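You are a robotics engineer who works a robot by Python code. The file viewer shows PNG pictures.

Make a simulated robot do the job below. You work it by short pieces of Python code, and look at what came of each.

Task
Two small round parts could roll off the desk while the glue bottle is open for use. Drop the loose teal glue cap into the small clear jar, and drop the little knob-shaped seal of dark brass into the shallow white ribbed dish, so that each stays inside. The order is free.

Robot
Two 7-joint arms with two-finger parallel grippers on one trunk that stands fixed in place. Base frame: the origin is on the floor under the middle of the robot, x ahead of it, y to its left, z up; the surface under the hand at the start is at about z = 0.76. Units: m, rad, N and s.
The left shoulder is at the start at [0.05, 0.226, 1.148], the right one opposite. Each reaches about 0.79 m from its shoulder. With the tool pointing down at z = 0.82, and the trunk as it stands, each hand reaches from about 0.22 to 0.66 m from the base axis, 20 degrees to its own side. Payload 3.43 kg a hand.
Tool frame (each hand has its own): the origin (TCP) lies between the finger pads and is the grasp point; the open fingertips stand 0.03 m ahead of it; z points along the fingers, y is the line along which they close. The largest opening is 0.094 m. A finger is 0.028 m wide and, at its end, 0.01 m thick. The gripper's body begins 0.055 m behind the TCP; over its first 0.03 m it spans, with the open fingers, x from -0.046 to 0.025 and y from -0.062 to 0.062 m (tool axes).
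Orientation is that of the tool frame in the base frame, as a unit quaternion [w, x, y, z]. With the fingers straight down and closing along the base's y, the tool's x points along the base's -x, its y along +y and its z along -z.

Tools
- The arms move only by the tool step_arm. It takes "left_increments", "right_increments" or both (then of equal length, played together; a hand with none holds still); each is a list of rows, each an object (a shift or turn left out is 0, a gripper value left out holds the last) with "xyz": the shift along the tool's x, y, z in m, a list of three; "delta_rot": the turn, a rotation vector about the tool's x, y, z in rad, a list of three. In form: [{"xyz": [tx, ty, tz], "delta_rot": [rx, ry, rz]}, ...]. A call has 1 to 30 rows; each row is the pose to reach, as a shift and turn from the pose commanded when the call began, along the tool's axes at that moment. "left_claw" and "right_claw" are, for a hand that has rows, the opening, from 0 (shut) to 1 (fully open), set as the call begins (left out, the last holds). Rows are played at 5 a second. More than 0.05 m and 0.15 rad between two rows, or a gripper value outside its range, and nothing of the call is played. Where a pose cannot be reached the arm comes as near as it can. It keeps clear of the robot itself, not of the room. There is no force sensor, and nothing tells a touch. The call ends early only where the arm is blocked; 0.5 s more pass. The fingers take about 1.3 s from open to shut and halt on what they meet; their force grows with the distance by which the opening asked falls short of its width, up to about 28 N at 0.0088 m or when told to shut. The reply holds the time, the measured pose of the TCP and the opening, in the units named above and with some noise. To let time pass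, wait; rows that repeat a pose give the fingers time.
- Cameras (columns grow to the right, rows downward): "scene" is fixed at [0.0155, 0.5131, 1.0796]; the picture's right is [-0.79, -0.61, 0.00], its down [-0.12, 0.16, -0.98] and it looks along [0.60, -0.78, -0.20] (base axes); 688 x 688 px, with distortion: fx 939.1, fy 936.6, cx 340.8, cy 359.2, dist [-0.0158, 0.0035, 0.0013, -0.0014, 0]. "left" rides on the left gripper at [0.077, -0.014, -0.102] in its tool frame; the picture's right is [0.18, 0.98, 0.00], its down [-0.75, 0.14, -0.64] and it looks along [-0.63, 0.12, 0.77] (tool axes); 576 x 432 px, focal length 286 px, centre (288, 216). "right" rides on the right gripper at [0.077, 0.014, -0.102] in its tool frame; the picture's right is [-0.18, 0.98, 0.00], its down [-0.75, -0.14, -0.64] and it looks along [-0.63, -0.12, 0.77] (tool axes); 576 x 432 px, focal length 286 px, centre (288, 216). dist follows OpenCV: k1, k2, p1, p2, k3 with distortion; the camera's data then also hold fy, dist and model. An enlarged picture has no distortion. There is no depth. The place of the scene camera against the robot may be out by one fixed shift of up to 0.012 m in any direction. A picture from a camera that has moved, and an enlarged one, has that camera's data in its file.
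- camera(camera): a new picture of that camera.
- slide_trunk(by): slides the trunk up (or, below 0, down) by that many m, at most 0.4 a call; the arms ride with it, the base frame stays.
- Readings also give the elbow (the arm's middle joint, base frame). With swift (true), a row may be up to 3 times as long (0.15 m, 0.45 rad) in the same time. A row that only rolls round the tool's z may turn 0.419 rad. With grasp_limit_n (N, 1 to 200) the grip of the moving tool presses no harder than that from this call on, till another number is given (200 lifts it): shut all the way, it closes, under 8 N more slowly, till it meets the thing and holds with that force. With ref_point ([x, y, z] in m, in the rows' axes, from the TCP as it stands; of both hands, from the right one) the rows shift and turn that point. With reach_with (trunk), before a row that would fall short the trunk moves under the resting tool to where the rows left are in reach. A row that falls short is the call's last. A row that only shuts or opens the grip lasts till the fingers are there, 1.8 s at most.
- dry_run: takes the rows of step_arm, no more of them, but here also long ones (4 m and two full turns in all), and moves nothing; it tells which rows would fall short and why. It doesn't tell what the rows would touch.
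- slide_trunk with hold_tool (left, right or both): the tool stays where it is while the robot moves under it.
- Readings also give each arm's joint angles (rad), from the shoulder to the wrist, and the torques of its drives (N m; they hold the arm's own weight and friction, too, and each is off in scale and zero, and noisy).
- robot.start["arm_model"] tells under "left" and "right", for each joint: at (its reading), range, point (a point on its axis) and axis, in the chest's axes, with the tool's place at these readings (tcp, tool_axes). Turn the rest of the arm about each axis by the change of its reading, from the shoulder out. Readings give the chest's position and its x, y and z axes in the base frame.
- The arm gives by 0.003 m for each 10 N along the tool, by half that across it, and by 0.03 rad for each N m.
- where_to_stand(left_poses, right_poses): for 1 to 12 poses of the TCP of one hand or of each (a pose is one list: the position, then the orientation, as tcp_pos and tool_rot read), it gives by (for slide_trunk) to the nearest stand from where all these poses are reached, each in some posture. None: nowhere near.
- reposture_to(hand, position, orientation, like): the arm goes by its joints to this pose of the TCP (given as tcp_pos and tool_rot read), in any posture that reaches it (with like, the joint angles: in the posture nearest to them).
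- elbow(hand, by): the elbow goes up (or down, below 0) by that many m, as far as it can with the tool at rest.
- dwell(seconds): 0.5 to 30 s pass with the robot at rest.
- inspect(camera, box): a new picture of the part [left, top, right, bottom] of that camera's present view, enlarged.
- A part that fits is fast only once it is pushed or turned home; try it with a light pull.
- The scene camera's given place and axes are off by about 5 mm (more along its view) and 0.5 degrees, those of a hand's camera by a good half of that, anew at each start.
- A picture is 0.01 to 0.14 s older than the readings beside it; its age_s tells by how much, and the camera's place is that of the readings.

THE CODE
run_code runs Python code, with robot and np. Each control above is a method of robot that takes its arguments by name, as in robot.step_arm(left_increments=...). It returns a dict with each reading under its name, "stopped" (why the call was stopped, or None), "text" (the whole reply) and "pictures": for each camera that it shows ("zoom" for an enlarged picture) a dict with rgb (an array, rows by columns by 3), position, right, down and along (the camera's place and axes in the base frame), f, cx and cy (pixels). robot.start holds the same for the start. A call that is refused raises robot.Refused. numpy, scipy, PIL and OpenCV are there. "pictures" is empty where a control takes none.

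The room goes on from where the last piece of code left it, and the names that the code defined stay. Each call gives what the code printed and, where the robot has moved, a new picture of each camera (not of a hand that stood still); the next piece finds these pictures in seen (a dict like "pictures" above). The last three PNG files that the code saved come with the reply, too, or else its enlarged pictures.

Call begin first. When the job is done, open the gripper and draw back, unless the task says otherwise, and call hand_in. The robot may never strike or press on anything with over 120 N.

Request:
begin()

```text
The code runs in /workdir/runs/start0.
t: 0.0
left_tcp_pos: [0.3908, 0.1225, 1.0897]
left_tool_rot: [0.0, 0.0, 1.0, -0.001]
left_opening: 0.094
left_joint angles: [1.703, 0.628, -1.285, 1.902, 1.799, -1.876, 1.325]
left_joint torques: [10.1, -0.94, 5.82, -1.64, 0.12, 0.09, 0.11]
left_elbow: [0.3049, 0.3904, 1.186]
right_tcp_pos: [0.4129, -0.2294, 1.0992]
right_tool_rot: [0.0, 0.0, 1.0, 0.0]
right_opening: 0.0942
right_joint angles: [1.648, 0.883, -1.194, 1.857, -1.389, 1.972, -2.119]
right_joint torques: [9.8, 0.18, 7.18, -1.68, -0.22, 0.06, -0.1]
right_elbow: [0.2554, -0.4505, 1.171]
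trunk travel left (down, up): [-0.175, 0.092]
chest position: [-0.0, 0.0001, 1.1483]
chest axes: [[1.0, -0.0002, 0.0], [0.0002, 1.0, 0.0], [0.0, 0.0, 1.0]]
at 0 s; pictures: scene, right, left
```

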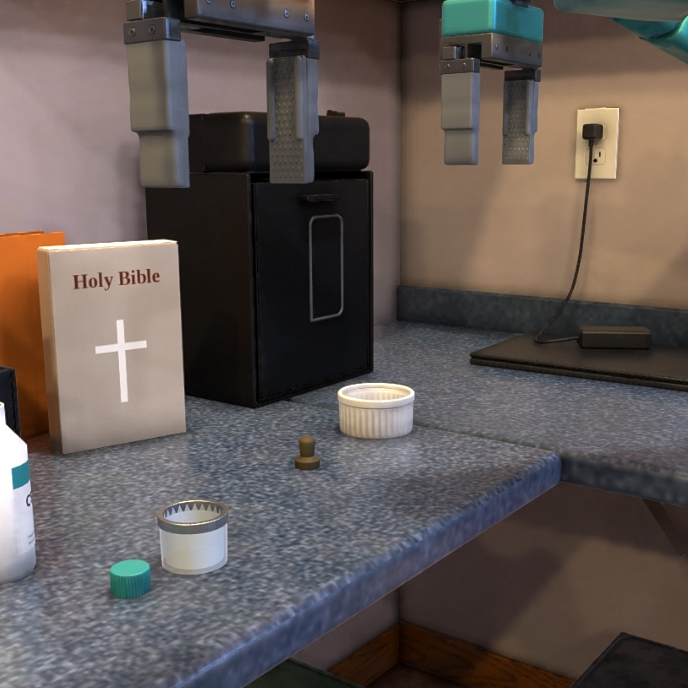

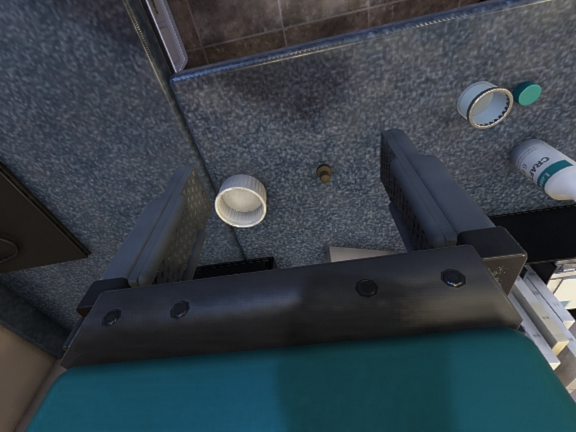

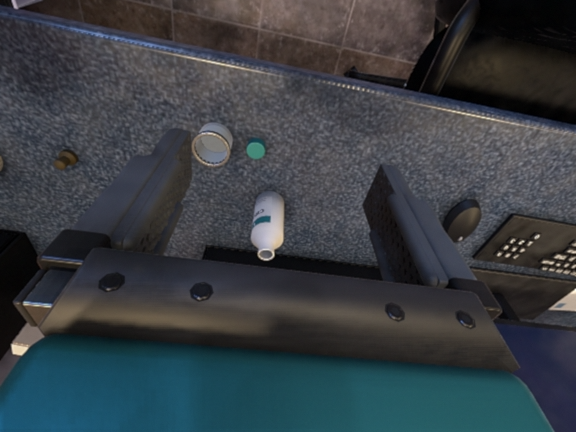

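```python
import pprint
print(robot.start.keys())
for k,p in robot.start['pictures'].items():
    print(k,{a:(b if a!='rgb' else b.shape) for a,b in p.items()})
pprint.pprint(robot.start['arm_model'])
z1=robot.inspect(camera='scene',box=[90,470,250,630])
z2=robot.inspect(camera='scene',box=[270,350,430,510])
print(z1['text'])
print({a:(b if a!='rgb' else b.shape) for a,b in z1['pictures']['zoom'].items()})
```

```text
dict_keys(['stopped', 'text', 't', 'left_tcp_pos', 'left_tool_rot', 'left_opening', 'left_joint angles', 'left_joint torques', 'left_elbow', 'right_tcp_pos', 'right_tool_rot', 'right_opening', 'right_joint angles', 'right_joint torques', 'right_elbow', 'trunk travel left (down, up)', 'chest position', 'chest axes', 'pictures', 'arm_model'])
scene {'position': array([0.0155, 0.5131, 1.0796]), 'right': array([-0.7936, -0.6084,  0.    ]), 'down': array([-0.1225,  0.1598, -0.9795]), 'along': array([ 0.596 , -0.7774, -0.2014]), 'f': 939.1, 'cx': 340.8, 'cy': 359.2, 'fy': 936.6, 'dist': array([-0.0158,  0.0035,  0.0013, -0.0014,  0.    ]), 'model': 'radial', 'age_s': 0.115, 'rgb': (688, 688, 3)}
right {'position': array([ 0.335 , -0.2147,  1.2005]), 'right': array([ 1.861e-01,  9.826e-01, -2.000e-04]), 'down': array([ 0.7536, -0.1427,  0.6416]), 'along': array([ 0.6304, -0.1196, -0.767 ]), 'f': 285.5, 'cx': 288.0, 'cy': 216.0, 'age_s': 0.134, 'rgb': (432, 576, 3)}
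left {'position': array([0.3126, 0.1086, 1.1912]), 'right': array([-1.847e-01,  9.828e-01, -3.000e-04]), 'down': array([0.7523, 0.1416, 0.6434]), 'along': array([ 0.6325,  0.1186, -0.7655]), 'f': 285.5, 'cx': 288.0, 'cy': 216.0, 'age_s': 0.119, 'rgb': (432, 576, 3)}
{'left': {'at': [1.70292,
                 0.62867,
                 -1.28404,
                 1.90223,
                 1.79943,
                 -1.87571,
                 1.32436],
          'axis': [[0.0, -1.0, 0.0],
                   [-0.1317, 0.0, 0.9913],
                   [-0.8017, -0.5881, -0.1065],
                   [0.2912, -0.2287, -0.9289],
                   [-0.2327, 0.9249, -0.3007],
                   [-0.9698, -0.2439, 0.0001],
                   [0.0, 0.0005, 1.0]],
          'point': [[0.05, 0.1612, 0.0],
                    [0.05, 0.2256, 0.0],
                    [0.1231, 0.2792, 0.0097],
                    [0.304, 0.3888, 0.0395],
                    [0.3445, 0.3078, 0.0721],
                    [0.391, 0.1229, 0.1322],
                    [0.391, 0.1229, 0.0772]],
          'range': [[-1.15192, 2.96706],
                    [-0.40143, 2.56563],
                    [-2.56563, 2.56563],
                    [0.03491, 2.51327],
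                    [-2.86234, 2.86234],
                    [-2.00713, 2.00713],
                    [-3.00197, 3.00197]],
          'slides': [False, False, False, False, False, False, False],
          'tcp': [0.391, 0.1228, -0.0578],
          'tool_axes': [[-1.0, 0.0001, 0.0],
                        [0.0001, 1.0, -0.0005],
                        [0.0, -0.0005, -1.0]]},
 'right': {'at': [1.64811,
                  0.88349,
                  -1.19398,
                  1.85738,
                  -1.38876,
                  1.9724,
                  -2.11935],
           'axis': [[0.0, -1.0, 0.0],
                    [0.0773, 0.0, -0.997],
                    [0.6326, -0.7729, 0.049],
                    [-0.3554, -0.2335, 0.9051],
                    [0.4813, 0.7844, 0.3914],
                    [-0.8524, 0.5229, 0.0003],
                    [0.0, 0.0005, -1.0]],
           'point': [[0.05, -0.1612, 0.0],
                     [0.05, -0.2256, 0.0],
                     [0.1077, -0.2961, 0.0045],
                     [0.2559, -0.4486, 0.0233],
                     [0.3173, -0.3863, 0.0635],
                     [0.4135, -0.2295, 0.1417],
                     [0.4135, -0.2295, 0.0867]],
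           'range': [[-1.15192, 2.96706],
                     [-0.40143, 2.56563],
                     [-2.56563, 2.56563],
                     [0.03491, 2.51327],
                     [-2.86234, 2.86234],
                     [-2.00713, 2.00713],
                     [-3.00197, 3.00197]],
           'slides': [False, False, False, False, False, False, False],
           'tcp': [0.4135, -0.2294, -0.0483],
           'tool_axes': [[-1.0, 0.0016, 0.0],
                         [0.0016, 1.0, 0.0005],
                         [0.0, 0.0005, -1.0]]}}
4.28 times; it has an f, cx and cy of its own
{'position': array([0.0155, 0.5131, 1.0796]), 'right': array([-0.7936, -0.6084,  0.    ]), 'down': array([-0.1225,  0.1598, -0.9795]), 'along': array([ 0.596 , -0.7774, -0.2014]), 'f': 4023.0, 'cx': 1075.6, 'cy': -475.6, 'age_s': 0.115, 'rgb': (688, 688, 3)}
at 0 s; pictures: 002_zoom.png, 003_zoom.png
```

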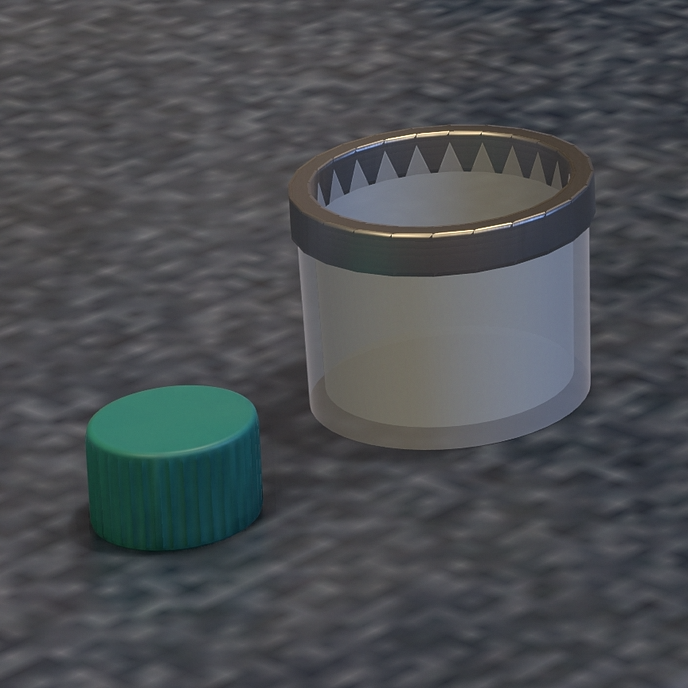

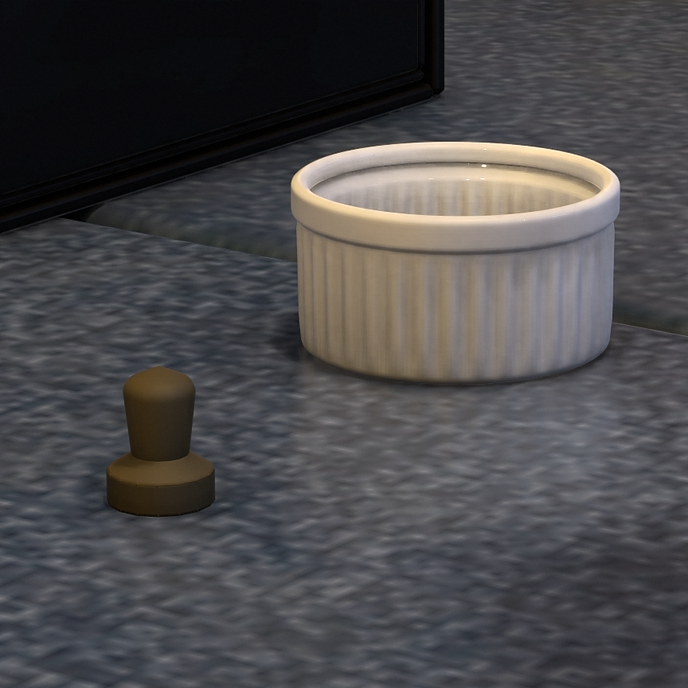

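```python
S1=z1['pictures']['zoom'];S2=z2['pictures']['zoom']
L1=robot.inspect(camera='left',box=[180,100,284,190])['pictures']['zoom']
R1=robot.inspect(camera='right',box=[205,140,349,248])['pictures']['zoom']
R2=robot.inspect(camera='right',box=[448,60,556,141])['pictures']['zoom']
for p in (L1,R1,R2): print({a:(b if a!='rgb' else b.shape) for a,b in p.items()})
```

```text
{'position': array([0.3126, 0.1086, 1.1912]), 'right': array([-1.847e-01,  9.828e-01, -3.000e-04]), 'down': array([0.7523, 0.1416, 0.6434]), 'along': array([ 0.6325,  0.1186, -0.7655]), 'f': 1370.5, 'cx': 556.8, 'cy': 556.8, 'age_s': 0.119, 'rgb': (432, 576, 3)}
{'position': array([ 0.335 , -0.2147,  1.2005]), 'right': array([ 1.861e-01,  9.826e-01, -2.000e-04]), 'down': array([ 0.7536, -0.1427,  0.6416]), 'along': array([ 0.6304, -0.1196, -0.767 ]), 'f': 1142.1, 'cx': 332.0, 'cy': 304.0, 'age_s': 0.134, 'rgb': (432, 576, 3)}
{'position': array([ 0.335 , -0.2147,  1.2005]), 'right': array([ 1.861e-01,  9.826e-01, -2.000e-04]), 'down': array([ 0.7536, -0.1427,  0.6416]), 'along': array([ 0.6304, -0.1196, -0.767 ]), 'f': 1522.8, 'cx': -853.3, 'cy': 832.0, 'age_s': 0.134, 'rgb': (432, 576, 3)}
at 0 s; pictures: 004_zoom.png, 005_zoom.png, 006_zoom.png
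```

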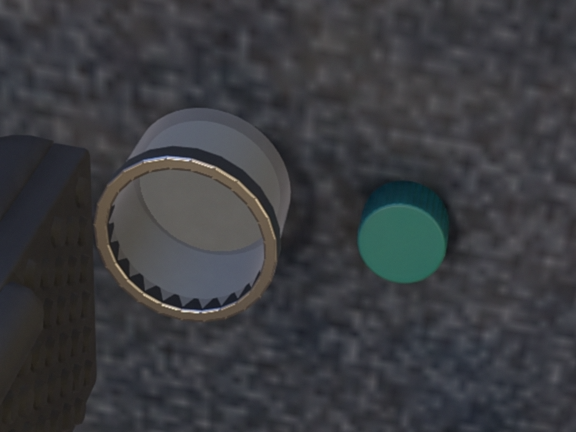

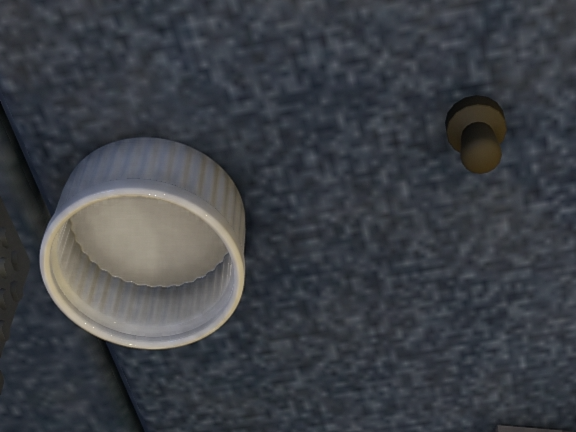

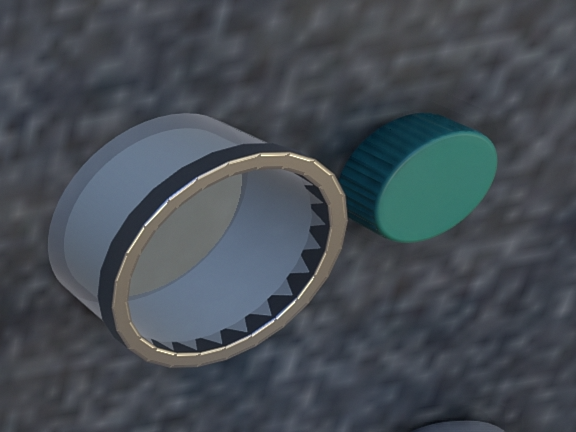

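```python
from scipy.spatial.transform import Rotation as Rot
np.set_printoptions(precision=4,suppress=True)
def ray(p,u,v):
    d=p['along']+p['right']*(u-p['cx'])/p['f']+p['down']*(v-p['cy'])/p.get('fy',p['f'])
    return np.array(p['position']),d/np.linalg.norm(d)
def onz(p,u,v,z):
    o,d=ray(p,u,v); return o+d*(z-o[2])/d[2]
def tri(*obs):
    A=np.zeros((3,3));b=np.zeros(3);rs=[]
    for p,u,v in obs:
        o,d=ray(p,u,v);M=np.eye(3)-np.outer(d,d);A+=M;b+=M@o;rs.append((o,d,M))
    x=np.linalg.solve(A,b)
    return x,np.array([np.linalg.norm(M@(x-o)) for o,d,M in rs])
def proj(p,x):
    d=np.array(x)-p['position'];z=d@p['along']
    return np.array([p['cx']+p['f']*(d@p['right'])/z,p['cy']+p.get('fy',p['f'])*(d@p['down'])/z])
cap,e=tri((S1,172,421),(L1,402,243),(R2,436,186));print('cap top',cap,e)
print(tri((L1,402,243),(R2,436,186)))
jar,e=tri((S1,441,180),(L1,186,238),(R2,230,260));print('jar top',jar,e)
print(tri((L1,186,238),(R2,230,260)))
L0=robot.start['pictures']['left']
seal,e=tri((S2,159,369),(R1,481,158));print('seal top',seal,e)
dish,e=tri((S2,456,182),(R1,142,268));print('dish top',dish,e)
def size(p,x,px): return px*((x-p['position'])@p['along'])/p['f']
print('cap d',size(S1,cap,172),'h',size(S1,cap,92))
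print('jar d',size(S1,jar,305),'in',size(S1,jar,255),'h',size(S1,jar,212))
print('seal base d',size(S2,seal,108),'knob',size(S2,seal,72),size(S2,seal,60),'h',size(S2,seal,130))
print('dish d',size(S2,dish,330),'in',size(S2,dish,290),'h',size(S2,dish,160))
S0=robot.start['pictures']['scene'];R0=robot.start['pictures']['right']
print('bottle top',tri((L0,266,254),(S0,-12,402)))
print('bottle base',onz(L0,269,207,0.76))
print('bible',onz(S0,62,453,0.76),onz(S0,186,432,0.76))
print('black box',onz(S0,255,406,0.76),onz(S0,374,372,0.76))
```

```text
cap top [0.525  0.0966 0.7885] [0.0046 0.0011 0.005 ]
(array([0.5258, 0.0973, 0.7821]), array([0.0021, 0.0021]))
jar top [0.5236 0.0332 0.8127] [0.0052 0.0012 0.0047]
(array([0.5239, 0.0329, 0.807 ]), array([0.0015, 0.0015]))
seal top [ 0.5996 -0.1998  0.8073] [0.0056 0.0056]
dish top [ 0.6174 -0.3469  0.8225] [0.0054 0.0054]
cap d 0.02933376644869383 h 0.01569015414697577
jar d 0.05531899984552055 in 0.04625031134625489 h 0.03845123923688642
seal base d 0.025667811450023576 knob 0.01711187430001572 0.014259895250013099 h 0.030896439708361714
dish d 0.08842375327273665 in 0.07770572257301098 h 0.042872122798902616
bottle top (array([0.6286, 0.1365, 0.9072]), array([0.0033, 0.0033]))
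bottle base [0.6534 0.1353 0.76  ]
bible [ 0.8898 -0.1067  0.76  ] [ 0.8415 -0.2523  0.76  ]
black box [ 0.8611 -0.3982  0.76  ] [ 0.8581 -0.6724  0.76  ]
at 0 s; pictures: none, as the robot has not moved
```

```python
R0m=Rot.from_quat([0,1,0,0])
def qrot(q): return Rot.from_quat([q[1],q[2],q[3],q[0]])
def toq(R): q=R.as_quat(); return [q[3],q[0],q[1],q[2]]
def down(deg): return Rot.from_euler('z',deg,degrees=True)*R0m
state=dict(robot.start)
cmd={h:[np.array(state[h+'_tcp_pos'],float),qrot(state[h+'_tool_rot'])] for h in('left','right')}
def rows_for(h,pos,R,step=0.03,rstep=0.12,hold=0,n=None):
    p0,Rc=cmd[h]
    d=Rc.inv().apply(np.array(pos)-p0); rv=(Rc.inv()*R).as_rotvec()
    if n is None: n=max(1,int(np.ceil(np.linalg.norm(d)/step)),int(np.ceil(np.linalg.norm(rv)/rstep)))
    rows=[{'xyz':(d*(i/n)).tolist(),'delta_rot':(rv*(i/n)).tolist()} for i in range(1,n+1)]
    return rows+[rows[-1]]*hold
def show(r,h):
    Rm=qrot(r[h+'_tool_rot'])
    print(h,'t',r['t'],'pos',r[h+'_tcp_pos'],'err',np.array(r[h+'_tcp_pos'])-cmd[h][0],'rot err',(Rm*cmd[h][1].inv()).as_rotvec(),'open',r[h+'_opening'],'stopped',r['stopped'])
def move(h,pos=None,R=None,claw=None,step=0.03,rstep=0.12,hold=0,**kw):
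    global state
    pos=cmd[h][0] if pos is None else np.array(pos,float); R=cmd[h][1] if R is None else R
    a={h+'_increments':rows_for(h,pos,R,step,rstep,hold)}
    if claw is not None:a[h+'_claw']=claw
    r=robot.step_arm(**a,**kw); state=r
    cmd[h]=[pos,R]; show(r,h)
    if r['stopped'] or np.linalg.norm(np.array(r[h+'_tcp_pos'])-pos)>0.006:
        print(r['text']); cmd[h]=[np.array(r[h+'_tcp_pos'],float),qrot(r[h+'_tool_rot'])]
        raise RuntimeError('short')
    return r
def dry(h,pos,R):
    print(robot.dry_run(**{h+'_increments':rows_for(h,pos,R,0.04,0.14)})['text'])
dry('left',[0.525,0.097,0.80],down(-90))
dry('left',[0.525,0.097,0.80],down(-105))
dry('left',[0.525,0.097,0.80],down(0))
dry('right',[0.60,-0.20,0.80],down(0))
dry('right',[0.617,-0.347,0.81],down(0))
r=move('left',[0.46,0.07,0.97],down(0))
r=move('right',[0.52,-0.26,0.97],down(0))
print(r['text'])
```

```text
every row is in reach
every row is in reach
every row is in reach
every row is in reach
right hand would fall short: row 10 (row 10: joint 7 at its end (1 is at the shoulder); short by 0.023 m and 0.0 rad; another posture of the arm reaches the last pose; with reach_with the robot looks for a place from which the rows are in reach)
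left t 1.5 pos [0.4614, 0.0703, 0.972] err [0.0014 0.0003 0.002 ] rot err [-0.002  0.002 -0.002] open 0.094 stopped None
right t 3.2 pos [0.5196, -0.2602, 0.9703] err [-0.0004 -0.0002  0.0003] rot err [0.    0.002 0.   ] open 0.0942 stopped None
t: 3.2
left_tcp_pos: [0.4612, 0.0704, 0.9721]
left_tool_rot: [0.0, 0.0, 1.0, -0.001]
left_opening: 0.094
left_joint angles: [1.545, 0.433, -1.506, 1.623, 1.55, -1.625, 1.19]
left_joint torques: [11.99, -0.74, 6.14, -0.45, 0.13, 0.11, 0.09]
left_elbow: [0.3365, 0.3341, 1.1473]
right_tcp_pos: [0.5196, -0.2602, 0.9703]
right_tool_rot: [-0.001, 0.0, 1.0, 0.0]
right_opening: 0.0942
right_joint angles: [1.499, 0.787, -1.433, 1.464, -1.628, 1.653, -2.47]
right_joint torques: [11.9, 1.15, 8.06, -0.64, -0.29, 0.01, -0.03]
right_elbow: [0.2797, -0.4279, 1.1378]
right joints allow a turn about the tool's z of: [5.411, -0.524]
trunk travel left (down, up): [-0.175, 0.092]
chest position: [-0.0, -0.0009, 1.1517]
chest axes: [[1.0, 0.0, 0.0002], [0.0, 1.0, 0.0], [-0.0002, 0.0, 1.0]]
at 3 s; pictures: scene, right, left
```

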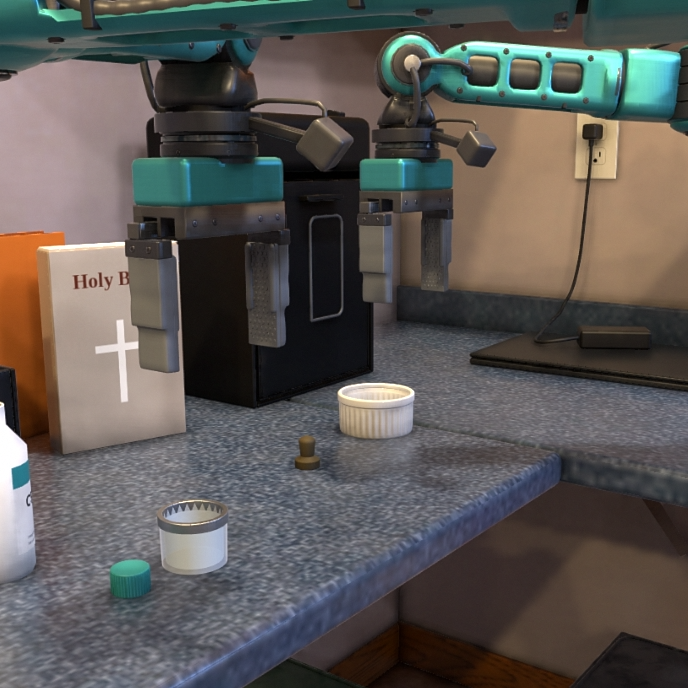

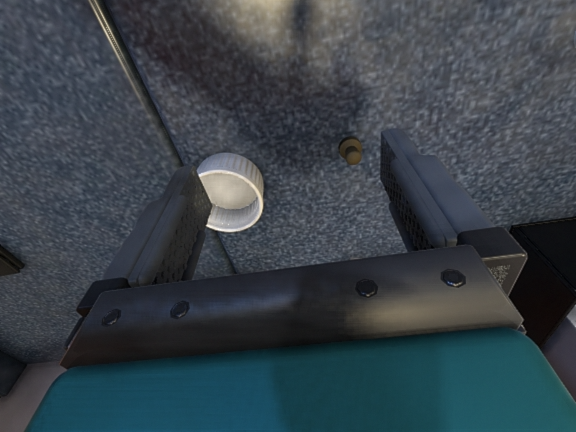

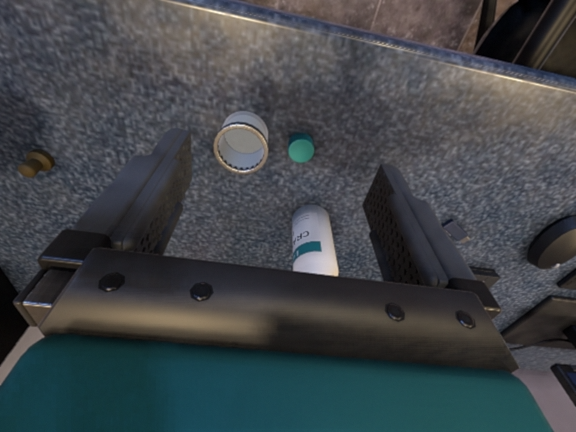

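```python
from PIL import Image
def zoom(cam,box,name=None):
    p=robot.inspect(camera=cam,box=box)['pictures']['zoom']
    if name: Image.fromarray(p['rgb']).save(name)
    return p
def zoom_at(cam,x,w,name=None,base=None):
    base=base or robot.camera(camera=cam)['pictures'][cam]
    u,v=proj(base,x); H,W=base['rgb'].shape[:2]; h=w*H/W
    l=int(np.clip(u-w/2,0,W-w)); t=int(np.clip(v-h/2,0,H-h))
    return zoom(cam,[l,t,int(l+w),int(t+h)],name)
L2=zoom('left',[205,95,325,185],'L2.png')
R3=zoom('right',[185,115,375,257],'R3.png')
r=move('left',[0.525,0.11,0.97],down(-90))
L3=zoom_at('left',[0.525,0.06,0.79],140,'L3.png')
```

```text
left t 6.5 pos [0.525, 0.11, 0.9704] err [0.     0.     0.0004] rot err [ 0.0042 -0.0014 -0.0028] open 0.094 stopped None
at 6 s; pictures: scene, left, L2.png, R3.png, L3.png
```

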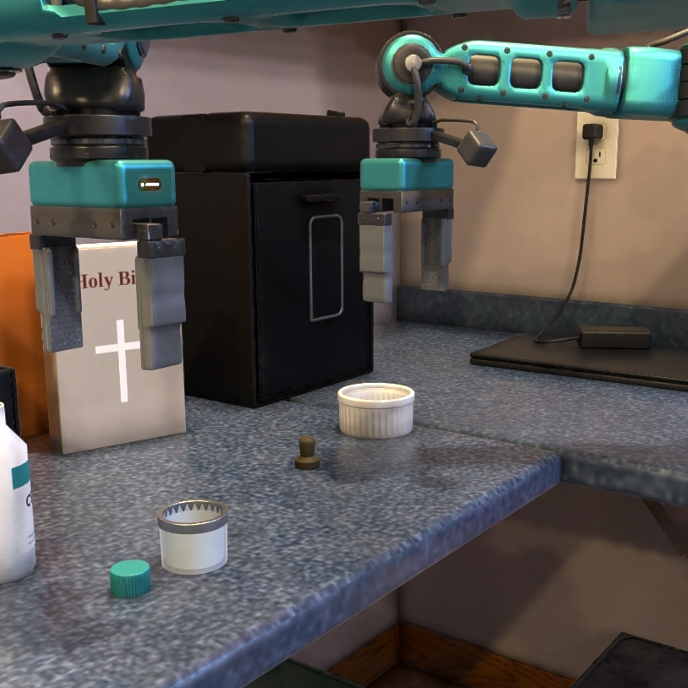

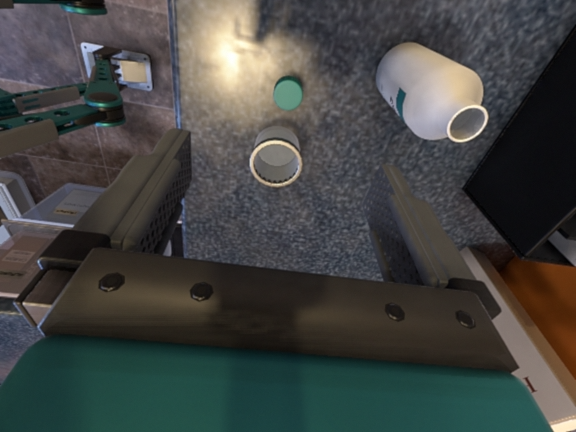

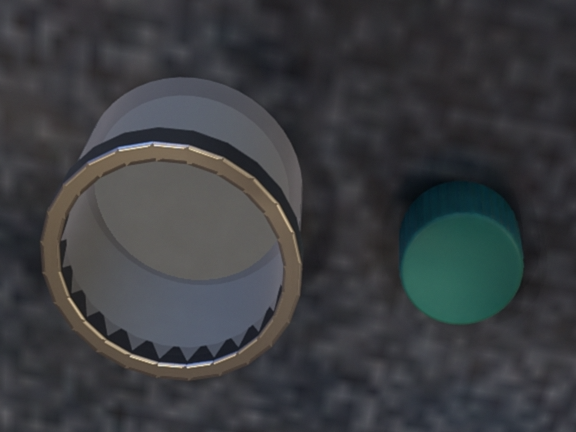

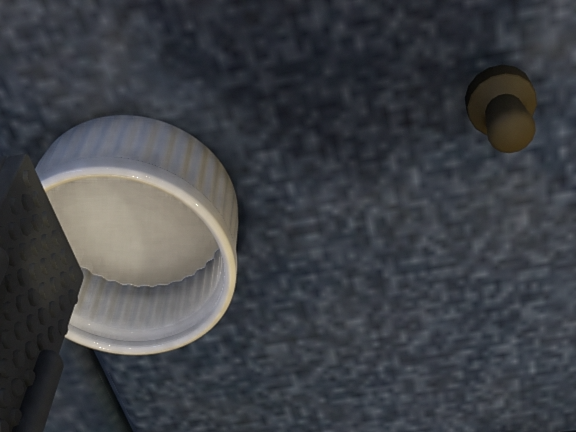

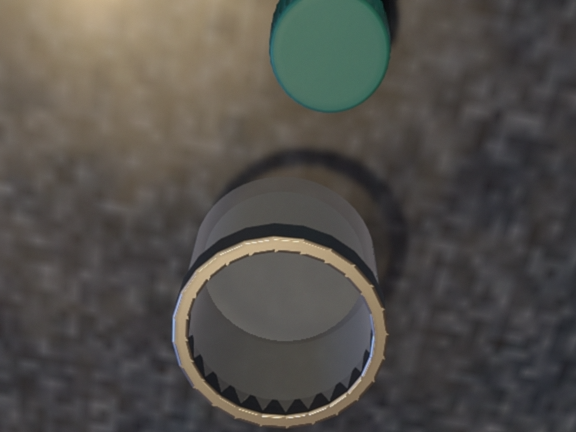

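```python
from scipy.optimize import least_squares
L3f=r['pictures'].get('left',seen['left'])
def fitc(views,x0):
    def res(x):
        o=[]
        for p,pts in views:
            for u,v in pts:
                q=onz(p,u,v,x[2]); o.append(np.hypot(q[0]-x[0],q[1]-x[1])-x[3])
        return o
    s=least_squares(res,x0); return s.x,np.abs(s.fun).max()
jarV=[(L1,[(95,228),(170,157),(278,250),(200,320)]),(L2,[(41,250),(160,143),(302,272),(185,380)]),(L3,[(173,325),(277,238),(387,333),(280,428)])]
capV=[(L1,[(358,241),(402,204),(447,245),(404,283)]),(L2,[(400,265),(460,212),(524,268),(463,324)]),(L3,[(270,50),(390,52),(331,112)])]
print('jar',fitc(jarV,[.524,.033,.807,.027]))
print('cap',fitc(capV,[.524,.097,.785,.015]))
print('jar+R',fitc(jarV+[(R2,[(112,308),(275,152),(348,212),(180,367)])],[.524,.033,.807,.027]))
print('cap+R',fitc(capV+[(R2,[(375,210),(455,130),(497,165),(412,242)])],[.524,.097,.785,.015]))
print('bottle top',tri((L0,266,254),(L3f,467,123)))
for z in (0.765,0.77):
    print(z,'bottle base',onz(L3f,377,78,z),onz(L3f,408,43,z))
print('seal',tri((R1,481,156),(R3,511,130),(L0,60,165)))
print('seal base',tri((R1,476,128),(R3,501,103)))
print('dish',fitc([(R1,[(40,258),(135,187),(245,275),(155,349)]),(R3,[(115,166),(237,270),(135,355),(60,175)])],[.617,-.347,.81,.044]))
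print('seal base z',onz(R1,476,128,.778),onz(R3,501,103,.778))
```

```text
jar (array([0.5277, 0.0334, 0.8046, 0.0277]), np.float64(0.0007461762561582694))
cap (array([0.5288, 0.0979, 0.7804, 0.0143]), np.float64(0.0012990093845477082))
jar+R (array([0.5266, 0.0338, 0.8054, 0.0276]), np.float64(0.002410163095111783))
cap+R (array([0.5277, 0.0982, 0.7804, 0.0144]), np.float64(0.00328425719166074))
bottle top (array([0.639 , 0.1362, 0.8931]), array([0.0009, 0.0009]))
0.765 bottle base [0.6134 0.1275 0.765 ] [0.6303 0.1614 0.765 ]
0.77 bottle base [0.6117 0.1284 0.77  ] [0.6284 0.1618 0.77  ]
seal (array([ 0.6031, -0.2033,  0.7932]), array([0.0019, 0.0015, 0.0012]))
seal base (array([ 0.6176, -0.201 ,  0.7451]), array([0.0002, 0.0002]))
dish (array([ 0.6254, -0.3549,  0.8084,  0.0446]), np.float64(0.0018284204668675141))
seal base z [ 0.5974 -0.2019  0.778 ] [ 0.5997 -0.2058  0.778 ]
at 6 s; pictures: none, as the robot has not moved
```

```python
r=move('left',[0.528,0.098,0.90],down(-90),claw=0.55)
r=move('left',[0.528,0.098,0.845],step=0.015,hold=1)
L4=zoom_at('left',[0.528,0.085,0.785],220,'L4.png')
S4=zoom('scene',[40,440,260,660],'S4.png')
```

```text
left t 7.6 pos [0.5285, 0.0984, 0.8989] err [ 0.0005  0.0004 -0.0011] rot err [ 0.0014  0.0014 -0.0028] open 0.0517 stopped None
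left t 8.9 pos [0.5284, 0.0978, 0.8448] err [ 0.0004 -0.0002 -0.0002] rot err [ 0.0014  0.0014 -0.0028] open 0.0517 stopped None
at 9 s; pictures: scene, left, L4.png, S4.png
```

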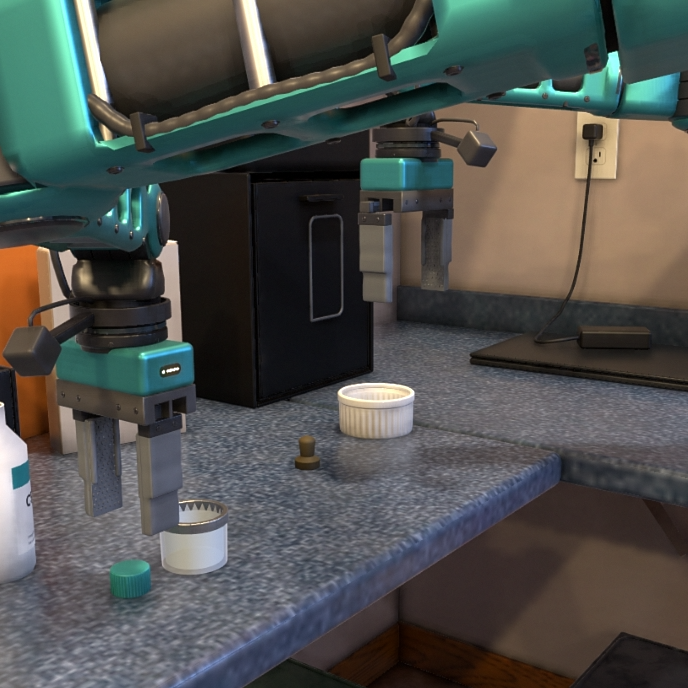

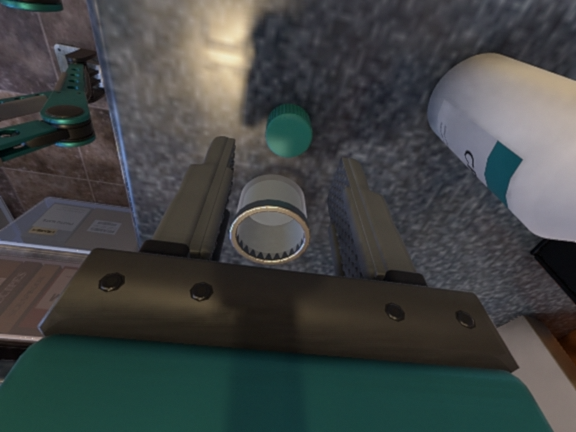

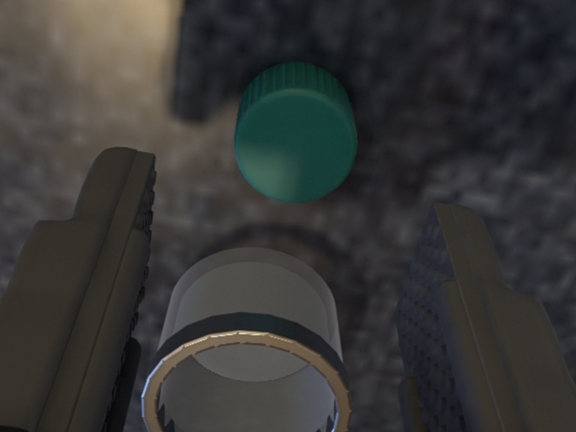

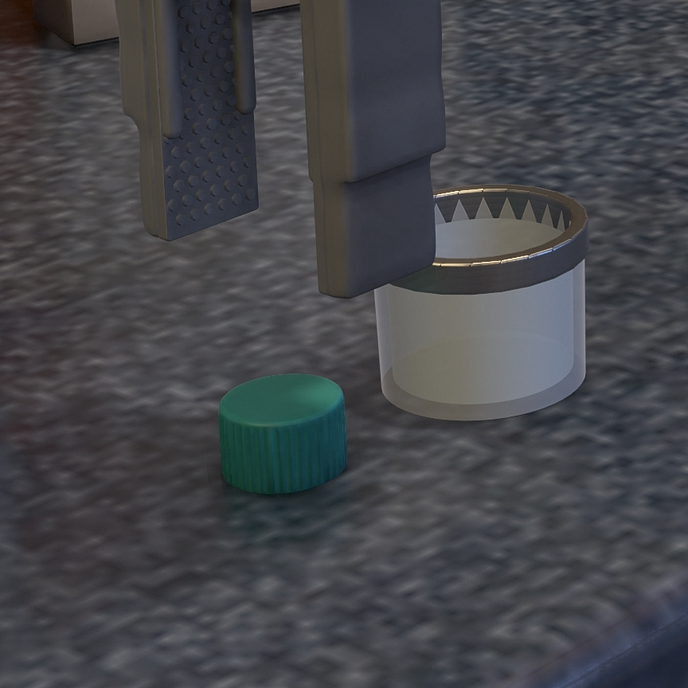

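```python
T=np.array(state['left_tcp_pos'])
for sx in(-1,1):
  for sy in(1,-1):
    c=T+[sx*0.02585,sy*0.014,-0.03]; print(sx,sy,'L4',proj(L4,c),'S4',proj(S4,c))
print('cap S4',proj(S4,[0.528,0.098,0.7804]),'seen (282,401)')
print('jar S1',proj(S1,[0.5275,0.0334,0.8046]),'seen (441,180)')
capV.append((L4,[(234,145),(294,89),(357,143),(297,202)]))
print(fitc(capV,[.524,.097,.785,.015]))
print(fitc(capV[-2:],[.524,.097,.785,.015]))
print(onz(L4,295.5,145,0.7804))
```

```text
-1 1 L4 [180.8606 150.7795] S4 [303.0606 352.7359]
-1 -1 L4 [169.2174 273.8098] S4 [397.0401 313.9733]
1 1 L4 [444.9512 196.4738] S4 [156.7304 298.5902]
1 -1 L4 [405.4127 310.1407] S4 [251.1186 263.1785]
cap S4 [283.2057 444.4461] seen (282,401)
jar S1 [447.7124 237.3747] seen (441,180)
(array([0.5286, 0.0987, 0.7791, 0.0145]), np.float64(0.0023857533265836135))
(array([0.5282, 0.0959, 0.7685, 0.0152]), np.float64(0.0010486318795390383))
[0.5264 0.1019 0.7804]
at 9 s; pictures: none, as the robot has not moved
```

```python
r=move('left',[0.530,0.099,0.812],step=0.012)
r=move('left',[0.530,0.099,0.7985],step=0.005,hold=1)
L5=zoom('left',[200,110,380,245],'L5.png')
S5=zoom('scene',[60,490,240,670],'S5.png')
```

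```text
left t 9.9 pos [0.5322, 0.0986, 0.811] err [ 0.0022 -0.0004 -0.001 ] rot err [ 0.0014  0.0014 -0.0028] open 0.0517 stopped None
left t 10.8 pos [0.5318, 0.0988, 0.7986] err [ 0.0018 -0.0002  0.0001] rot err [ 0.0014  0.0014 -0.0028] open 0.0517 stopped None
at 11 s; pictures: scene, left, L5.png, S5.png
```

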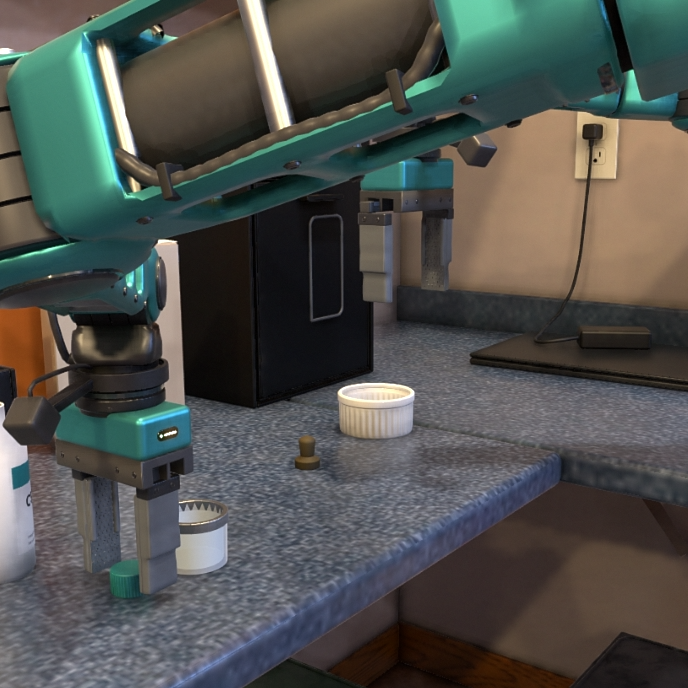

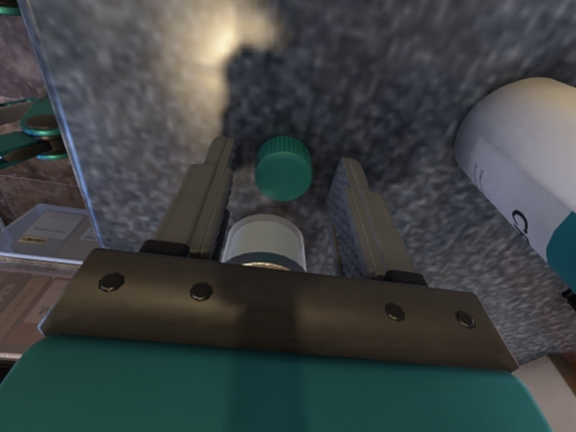

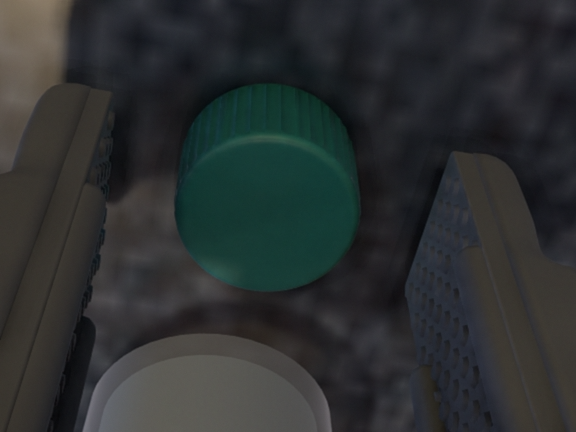

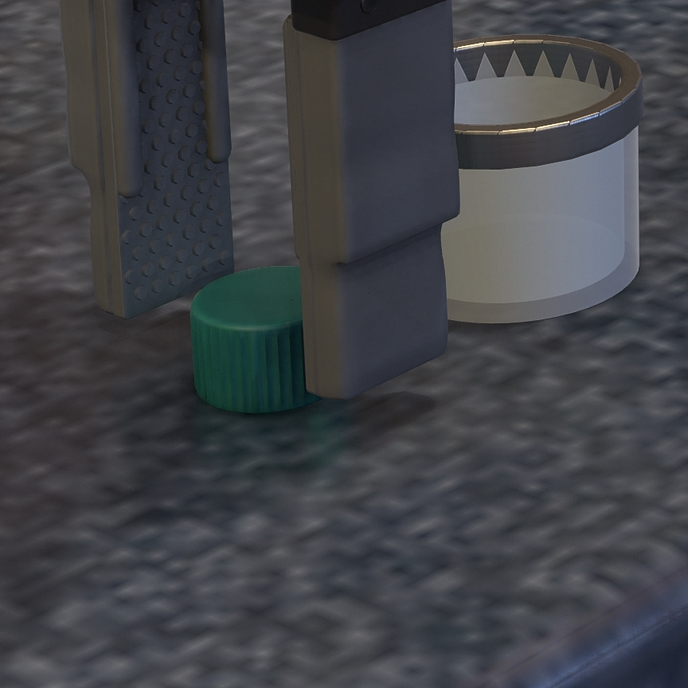

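```python
r=move('left',[0.5295,0.099,0.7962],step=0.005,hold=1)
r=move('left',claw=0.0,hold=3,grasp_limit_n=12)
L6=zoom('left',[200,110,380,245],'L6.png')
r=move('left',[0.5295,0.099,0.815],step=0.006)
r=move('left',[0.5295,0.099,0.86],step=0.015,hold=1)
L7=zoom('left',[200,130,380,265],'L7.png')
S7=zoom('scene',[70,440,250,620],'S7.png')
```

```text
left t 11.4 pos [0.5304, 0.0986, 0.7967] err [ 0.0009 -0.0004  0.0005] rot err [ 0.0014  0.0014 -0.0028] open 0.0517 stopped None
left t 13.8 pos [0.5303, 0.0986, 0.7966] err [ 0.0008 -0.0004  0.0004] rot err [ 0.0014  0.0014 -0.0028] open 0.0281 stopped None
left t 14.9 pos [0.5308, 0.0983, 0.8159] err [ 0.0013 -0.0007  0.0009] rot err [ 0.0014  0.0014 -0.0028] open 0.0281 stopped None
left t 16.2 pos [0.5319, 0.0996, 0.8606] err [0.0024 0.0006 0.0006] rot err [ 0.0014  0.0014 -0.0028] open 0.0281 stopped None
at 16 s; pictures: scene, left, L6.png, L7.png, S7.png
```

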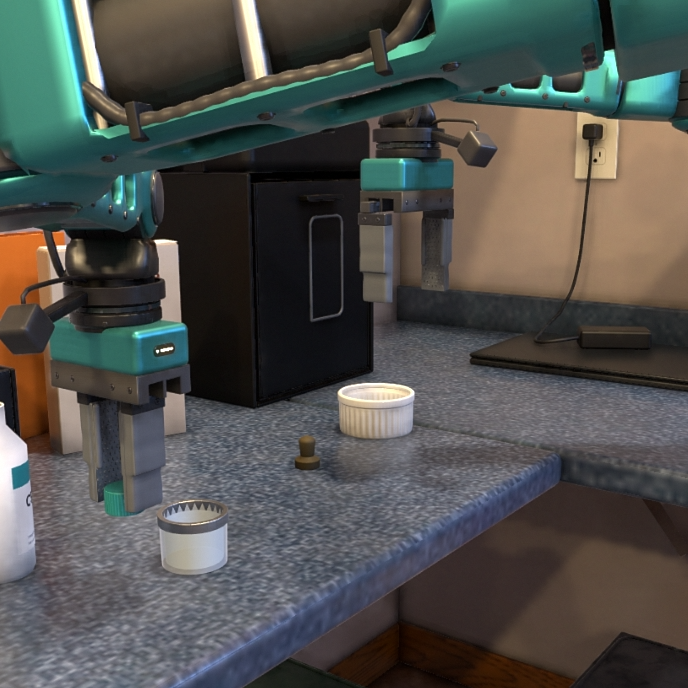

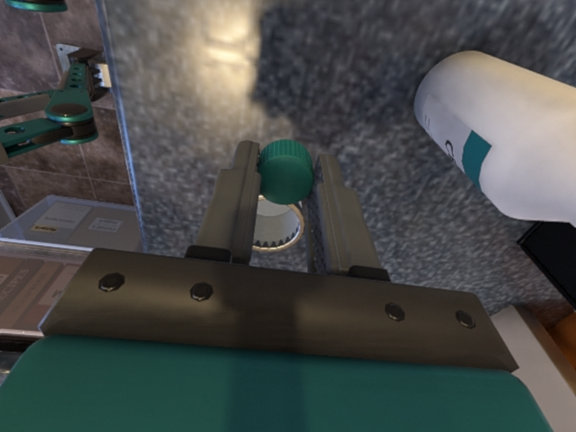

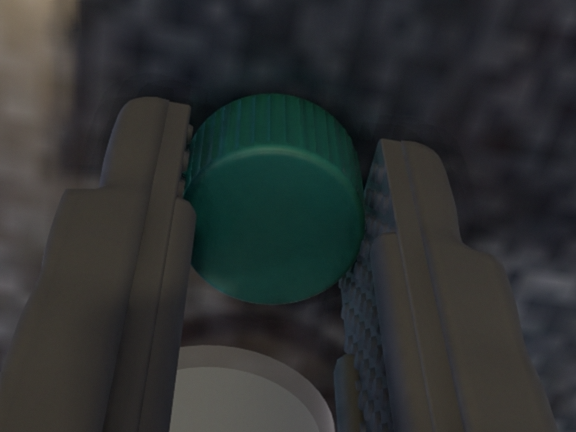

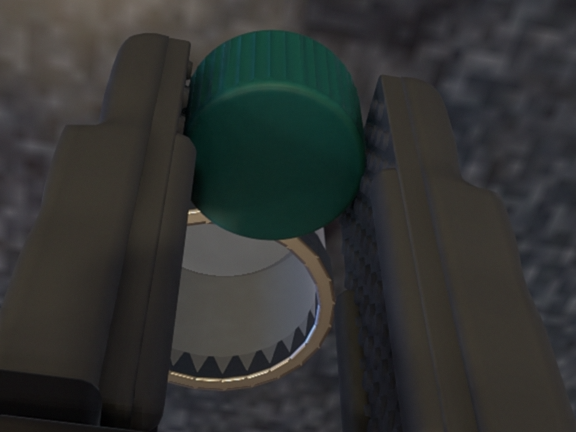

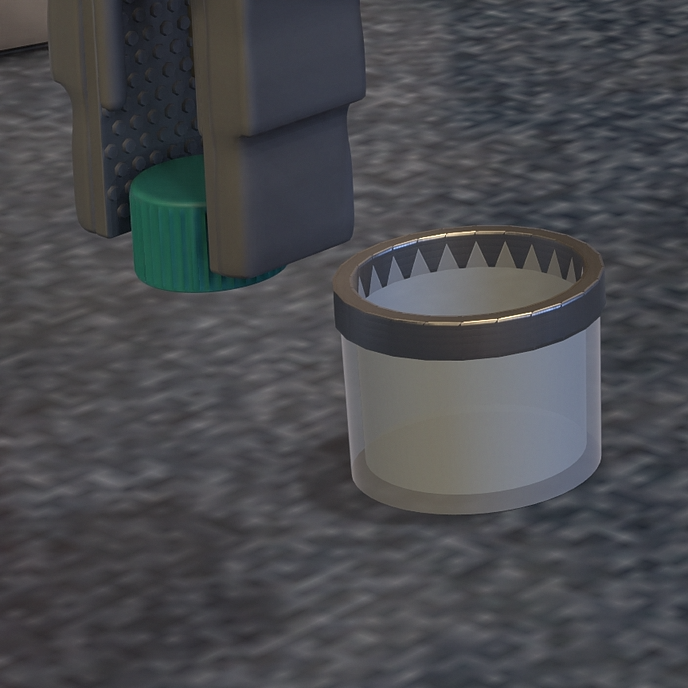

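```python
r=move('left',[0.528,0.0342,0.86],step=0.015)
r=move('left',[0.528,0.0342,0.846],step=0.007,hold=1)
L8=zoom('left',[200,100,380,235],'L8.png')
S8=zoom('scene',[120,440,270,590],'S8.png')
```

```text
left t 17.5 pos [0.5269, 0.0363, 0.8593] err [-0.0011  0.0021 -0.0007] rot err [ 0.0042  0.0014 -0.    ] open 0.0281 stopped None
left t 18.4 pos [0.5283, 0.0337, 0.8458] err [ 0.0003 -0.0005 -0.0002] rot err [ 0.0014  0.0014 -0.0028] open 0.0281 stopped None
at 18 s; pictures: scene, left, L8.png, S8.png
```

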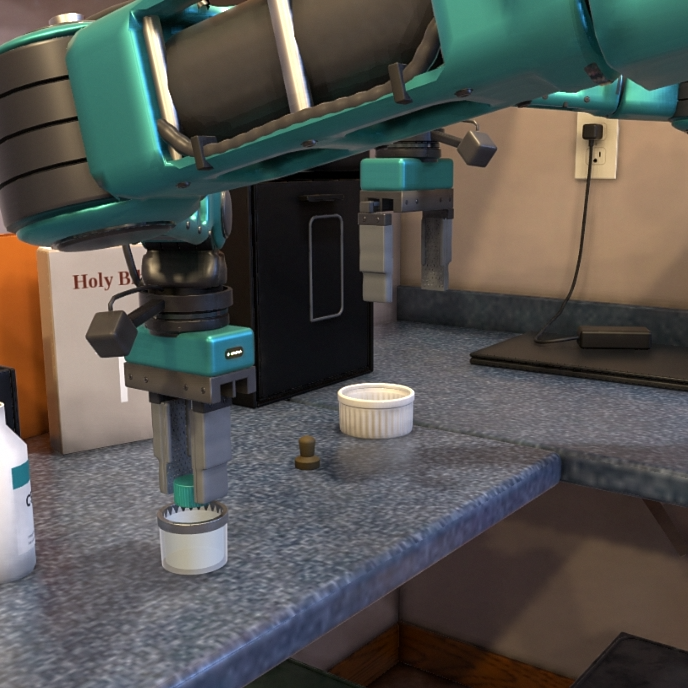

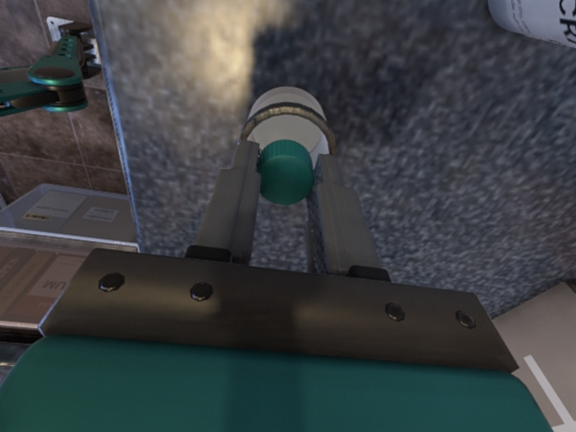

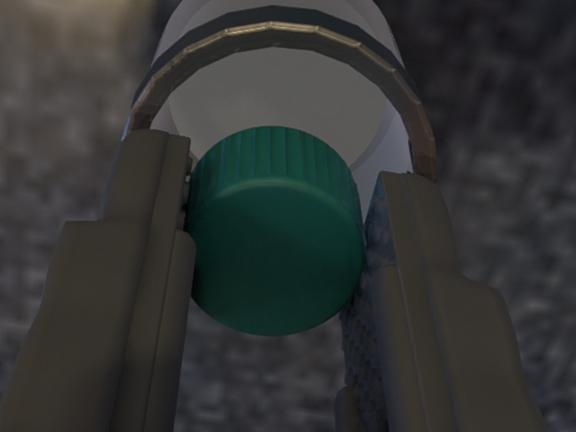

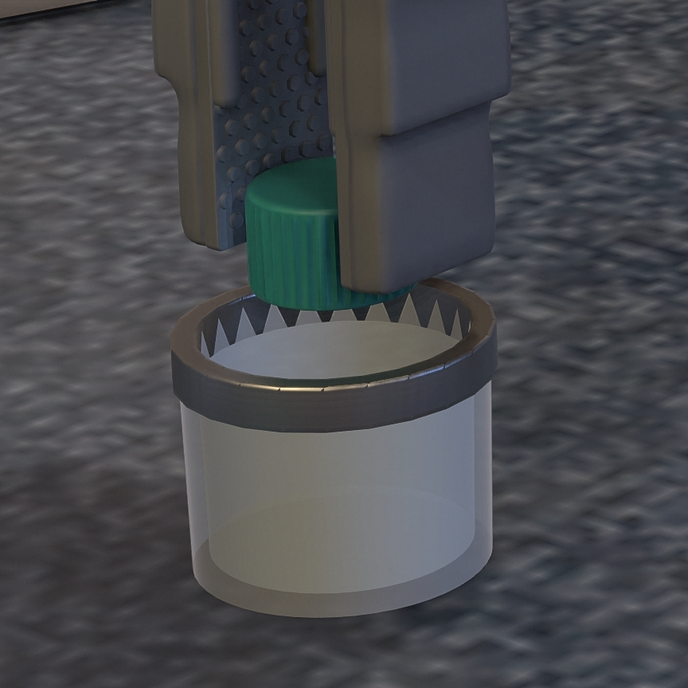

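```python
def fit_fixed_r(p,pts,r,x0):
    def res(x):
        return [np.hypot(*(onz(p,u,v,x[2])[:2]-x[:2]))-r for u,v in pts]
    return least_squares(res,x0).x
print('rim',fit_fixed_r(L8,[(122,140),(133,108),(160,65),(222,30),(275,22),(345,33),(400,68),(427,115),(438,165)],0.0277,[.526,.035,.803]))
print('captop',fit_fixed_r(L8,[(272,180),(366,258),(277,336),(195,300),(215,200),(340,205)],0.0146,[.526,.035,.83]))
r=move('left',[0.5283,0.0342,0.836],step=0.004,hold=1)
L9=zoom('left',[200,100,380,235],'L9.png')
S9=zoom('scene',[120,440,270,590],'S9.png')
```

```text
rim [0.5269 0.0369 0.803 ]
captop [0.5267 0.0337 0.8247]
left t 19.3 pos [0.5262, 0.0334, 0.8355] err [-0.0021 -0.0008 -0.0005] rot err [ 0.0042  0.0014 -0.0028] open 0.0281 stopped None
at 19 s; pictures: scene, left, L9.png, S9.png
```

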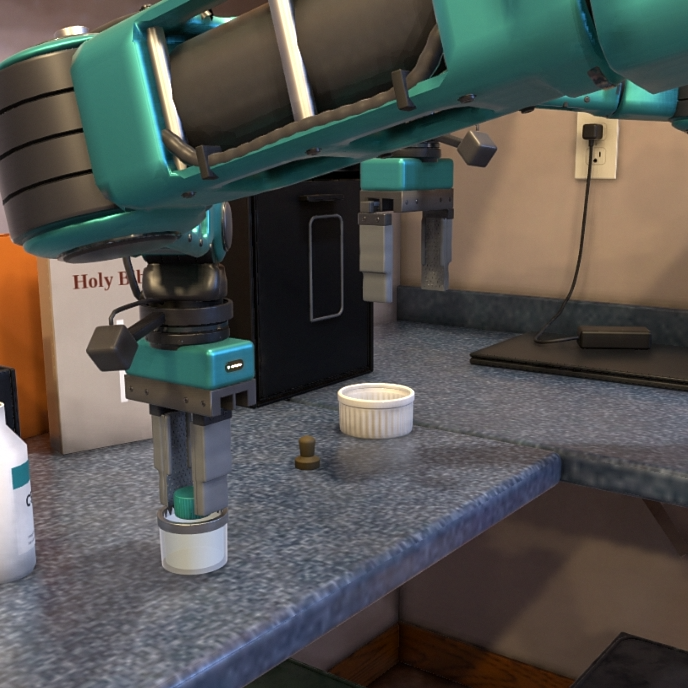

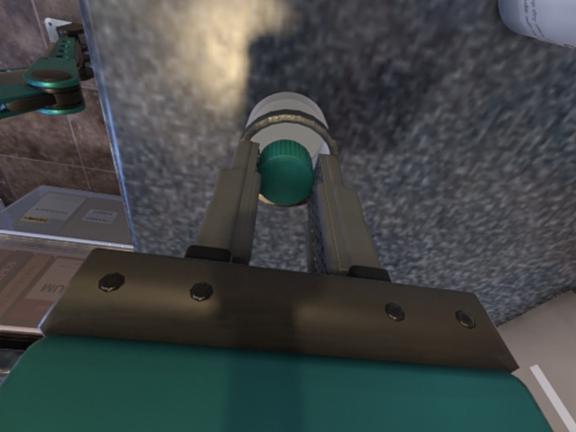

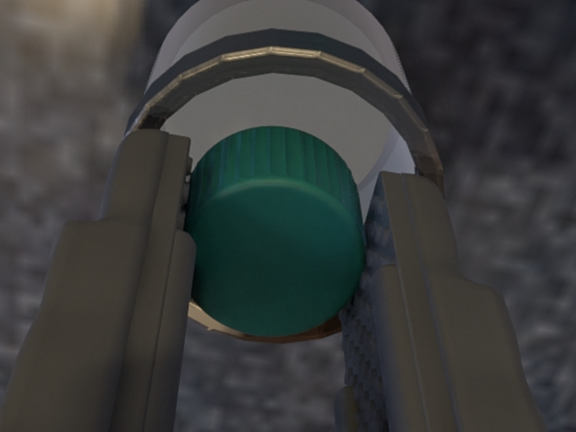

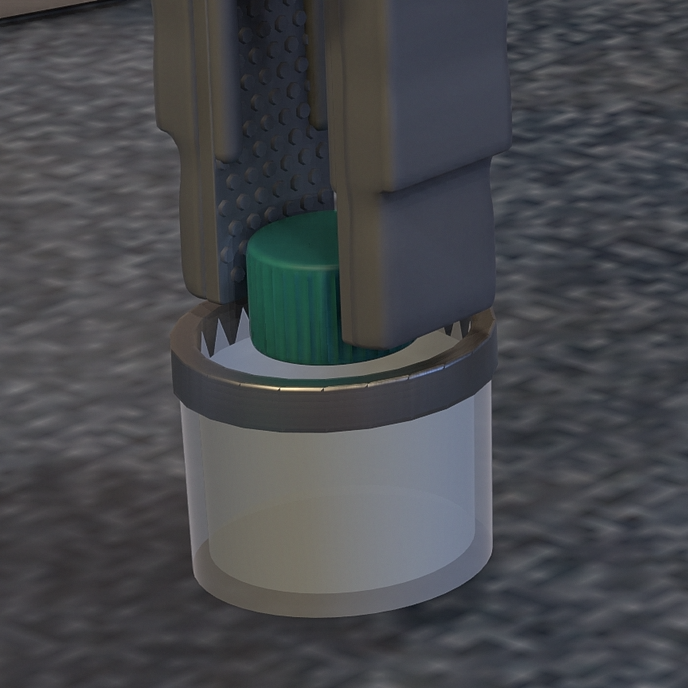

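```python
r=move('left',[0.5287,0.0365,0.835],step=0.004,hold=2)
r=move('left',claw=0.46,hold=4)
S10=zoom('scene',[120,440,270,590],'S10.png')
r=move('left',[0.5287,0.0365,0.87],step=0.012)
r=move('left',[0.52,0.02,0.93],claw=0.9,step=0.02,hold=1)
L10=zoom_at('left',[0.528,0.035,0.78],140,'L10.png')
```

```text
left t 20.1 pos [0.5273, 0.0377, 0.8352] err [-0.0014  0.0012  0.0002] rot err [ 0.0014  0.0014 -0.0028] open 0.0281 stopped None
left t 21.7 pos [0.5272, 0.0377, 0.8351] err [-0.0015  0.0012  0.0001] rot err [ 0.0014  0.0014 -0.0028] open 0.0432 stopped None
left t 22.7 pos [0.5277, 0.0368, 0.8704] err [-0.001   0.0003  0.0004] rot err [ 0.0014  0.0014 -0.0028] open 0.0432 stopped None
left t 23.9 pos [0.5201, 0.0223, 0.9294] err [ 0.0001  0.0023 -0.0006] rot err [ 0.0042 -0.0014 -0.    ] open 0.0849 stopped None
at 24 s; pictures: scene, left, S10.png, L10.png
```

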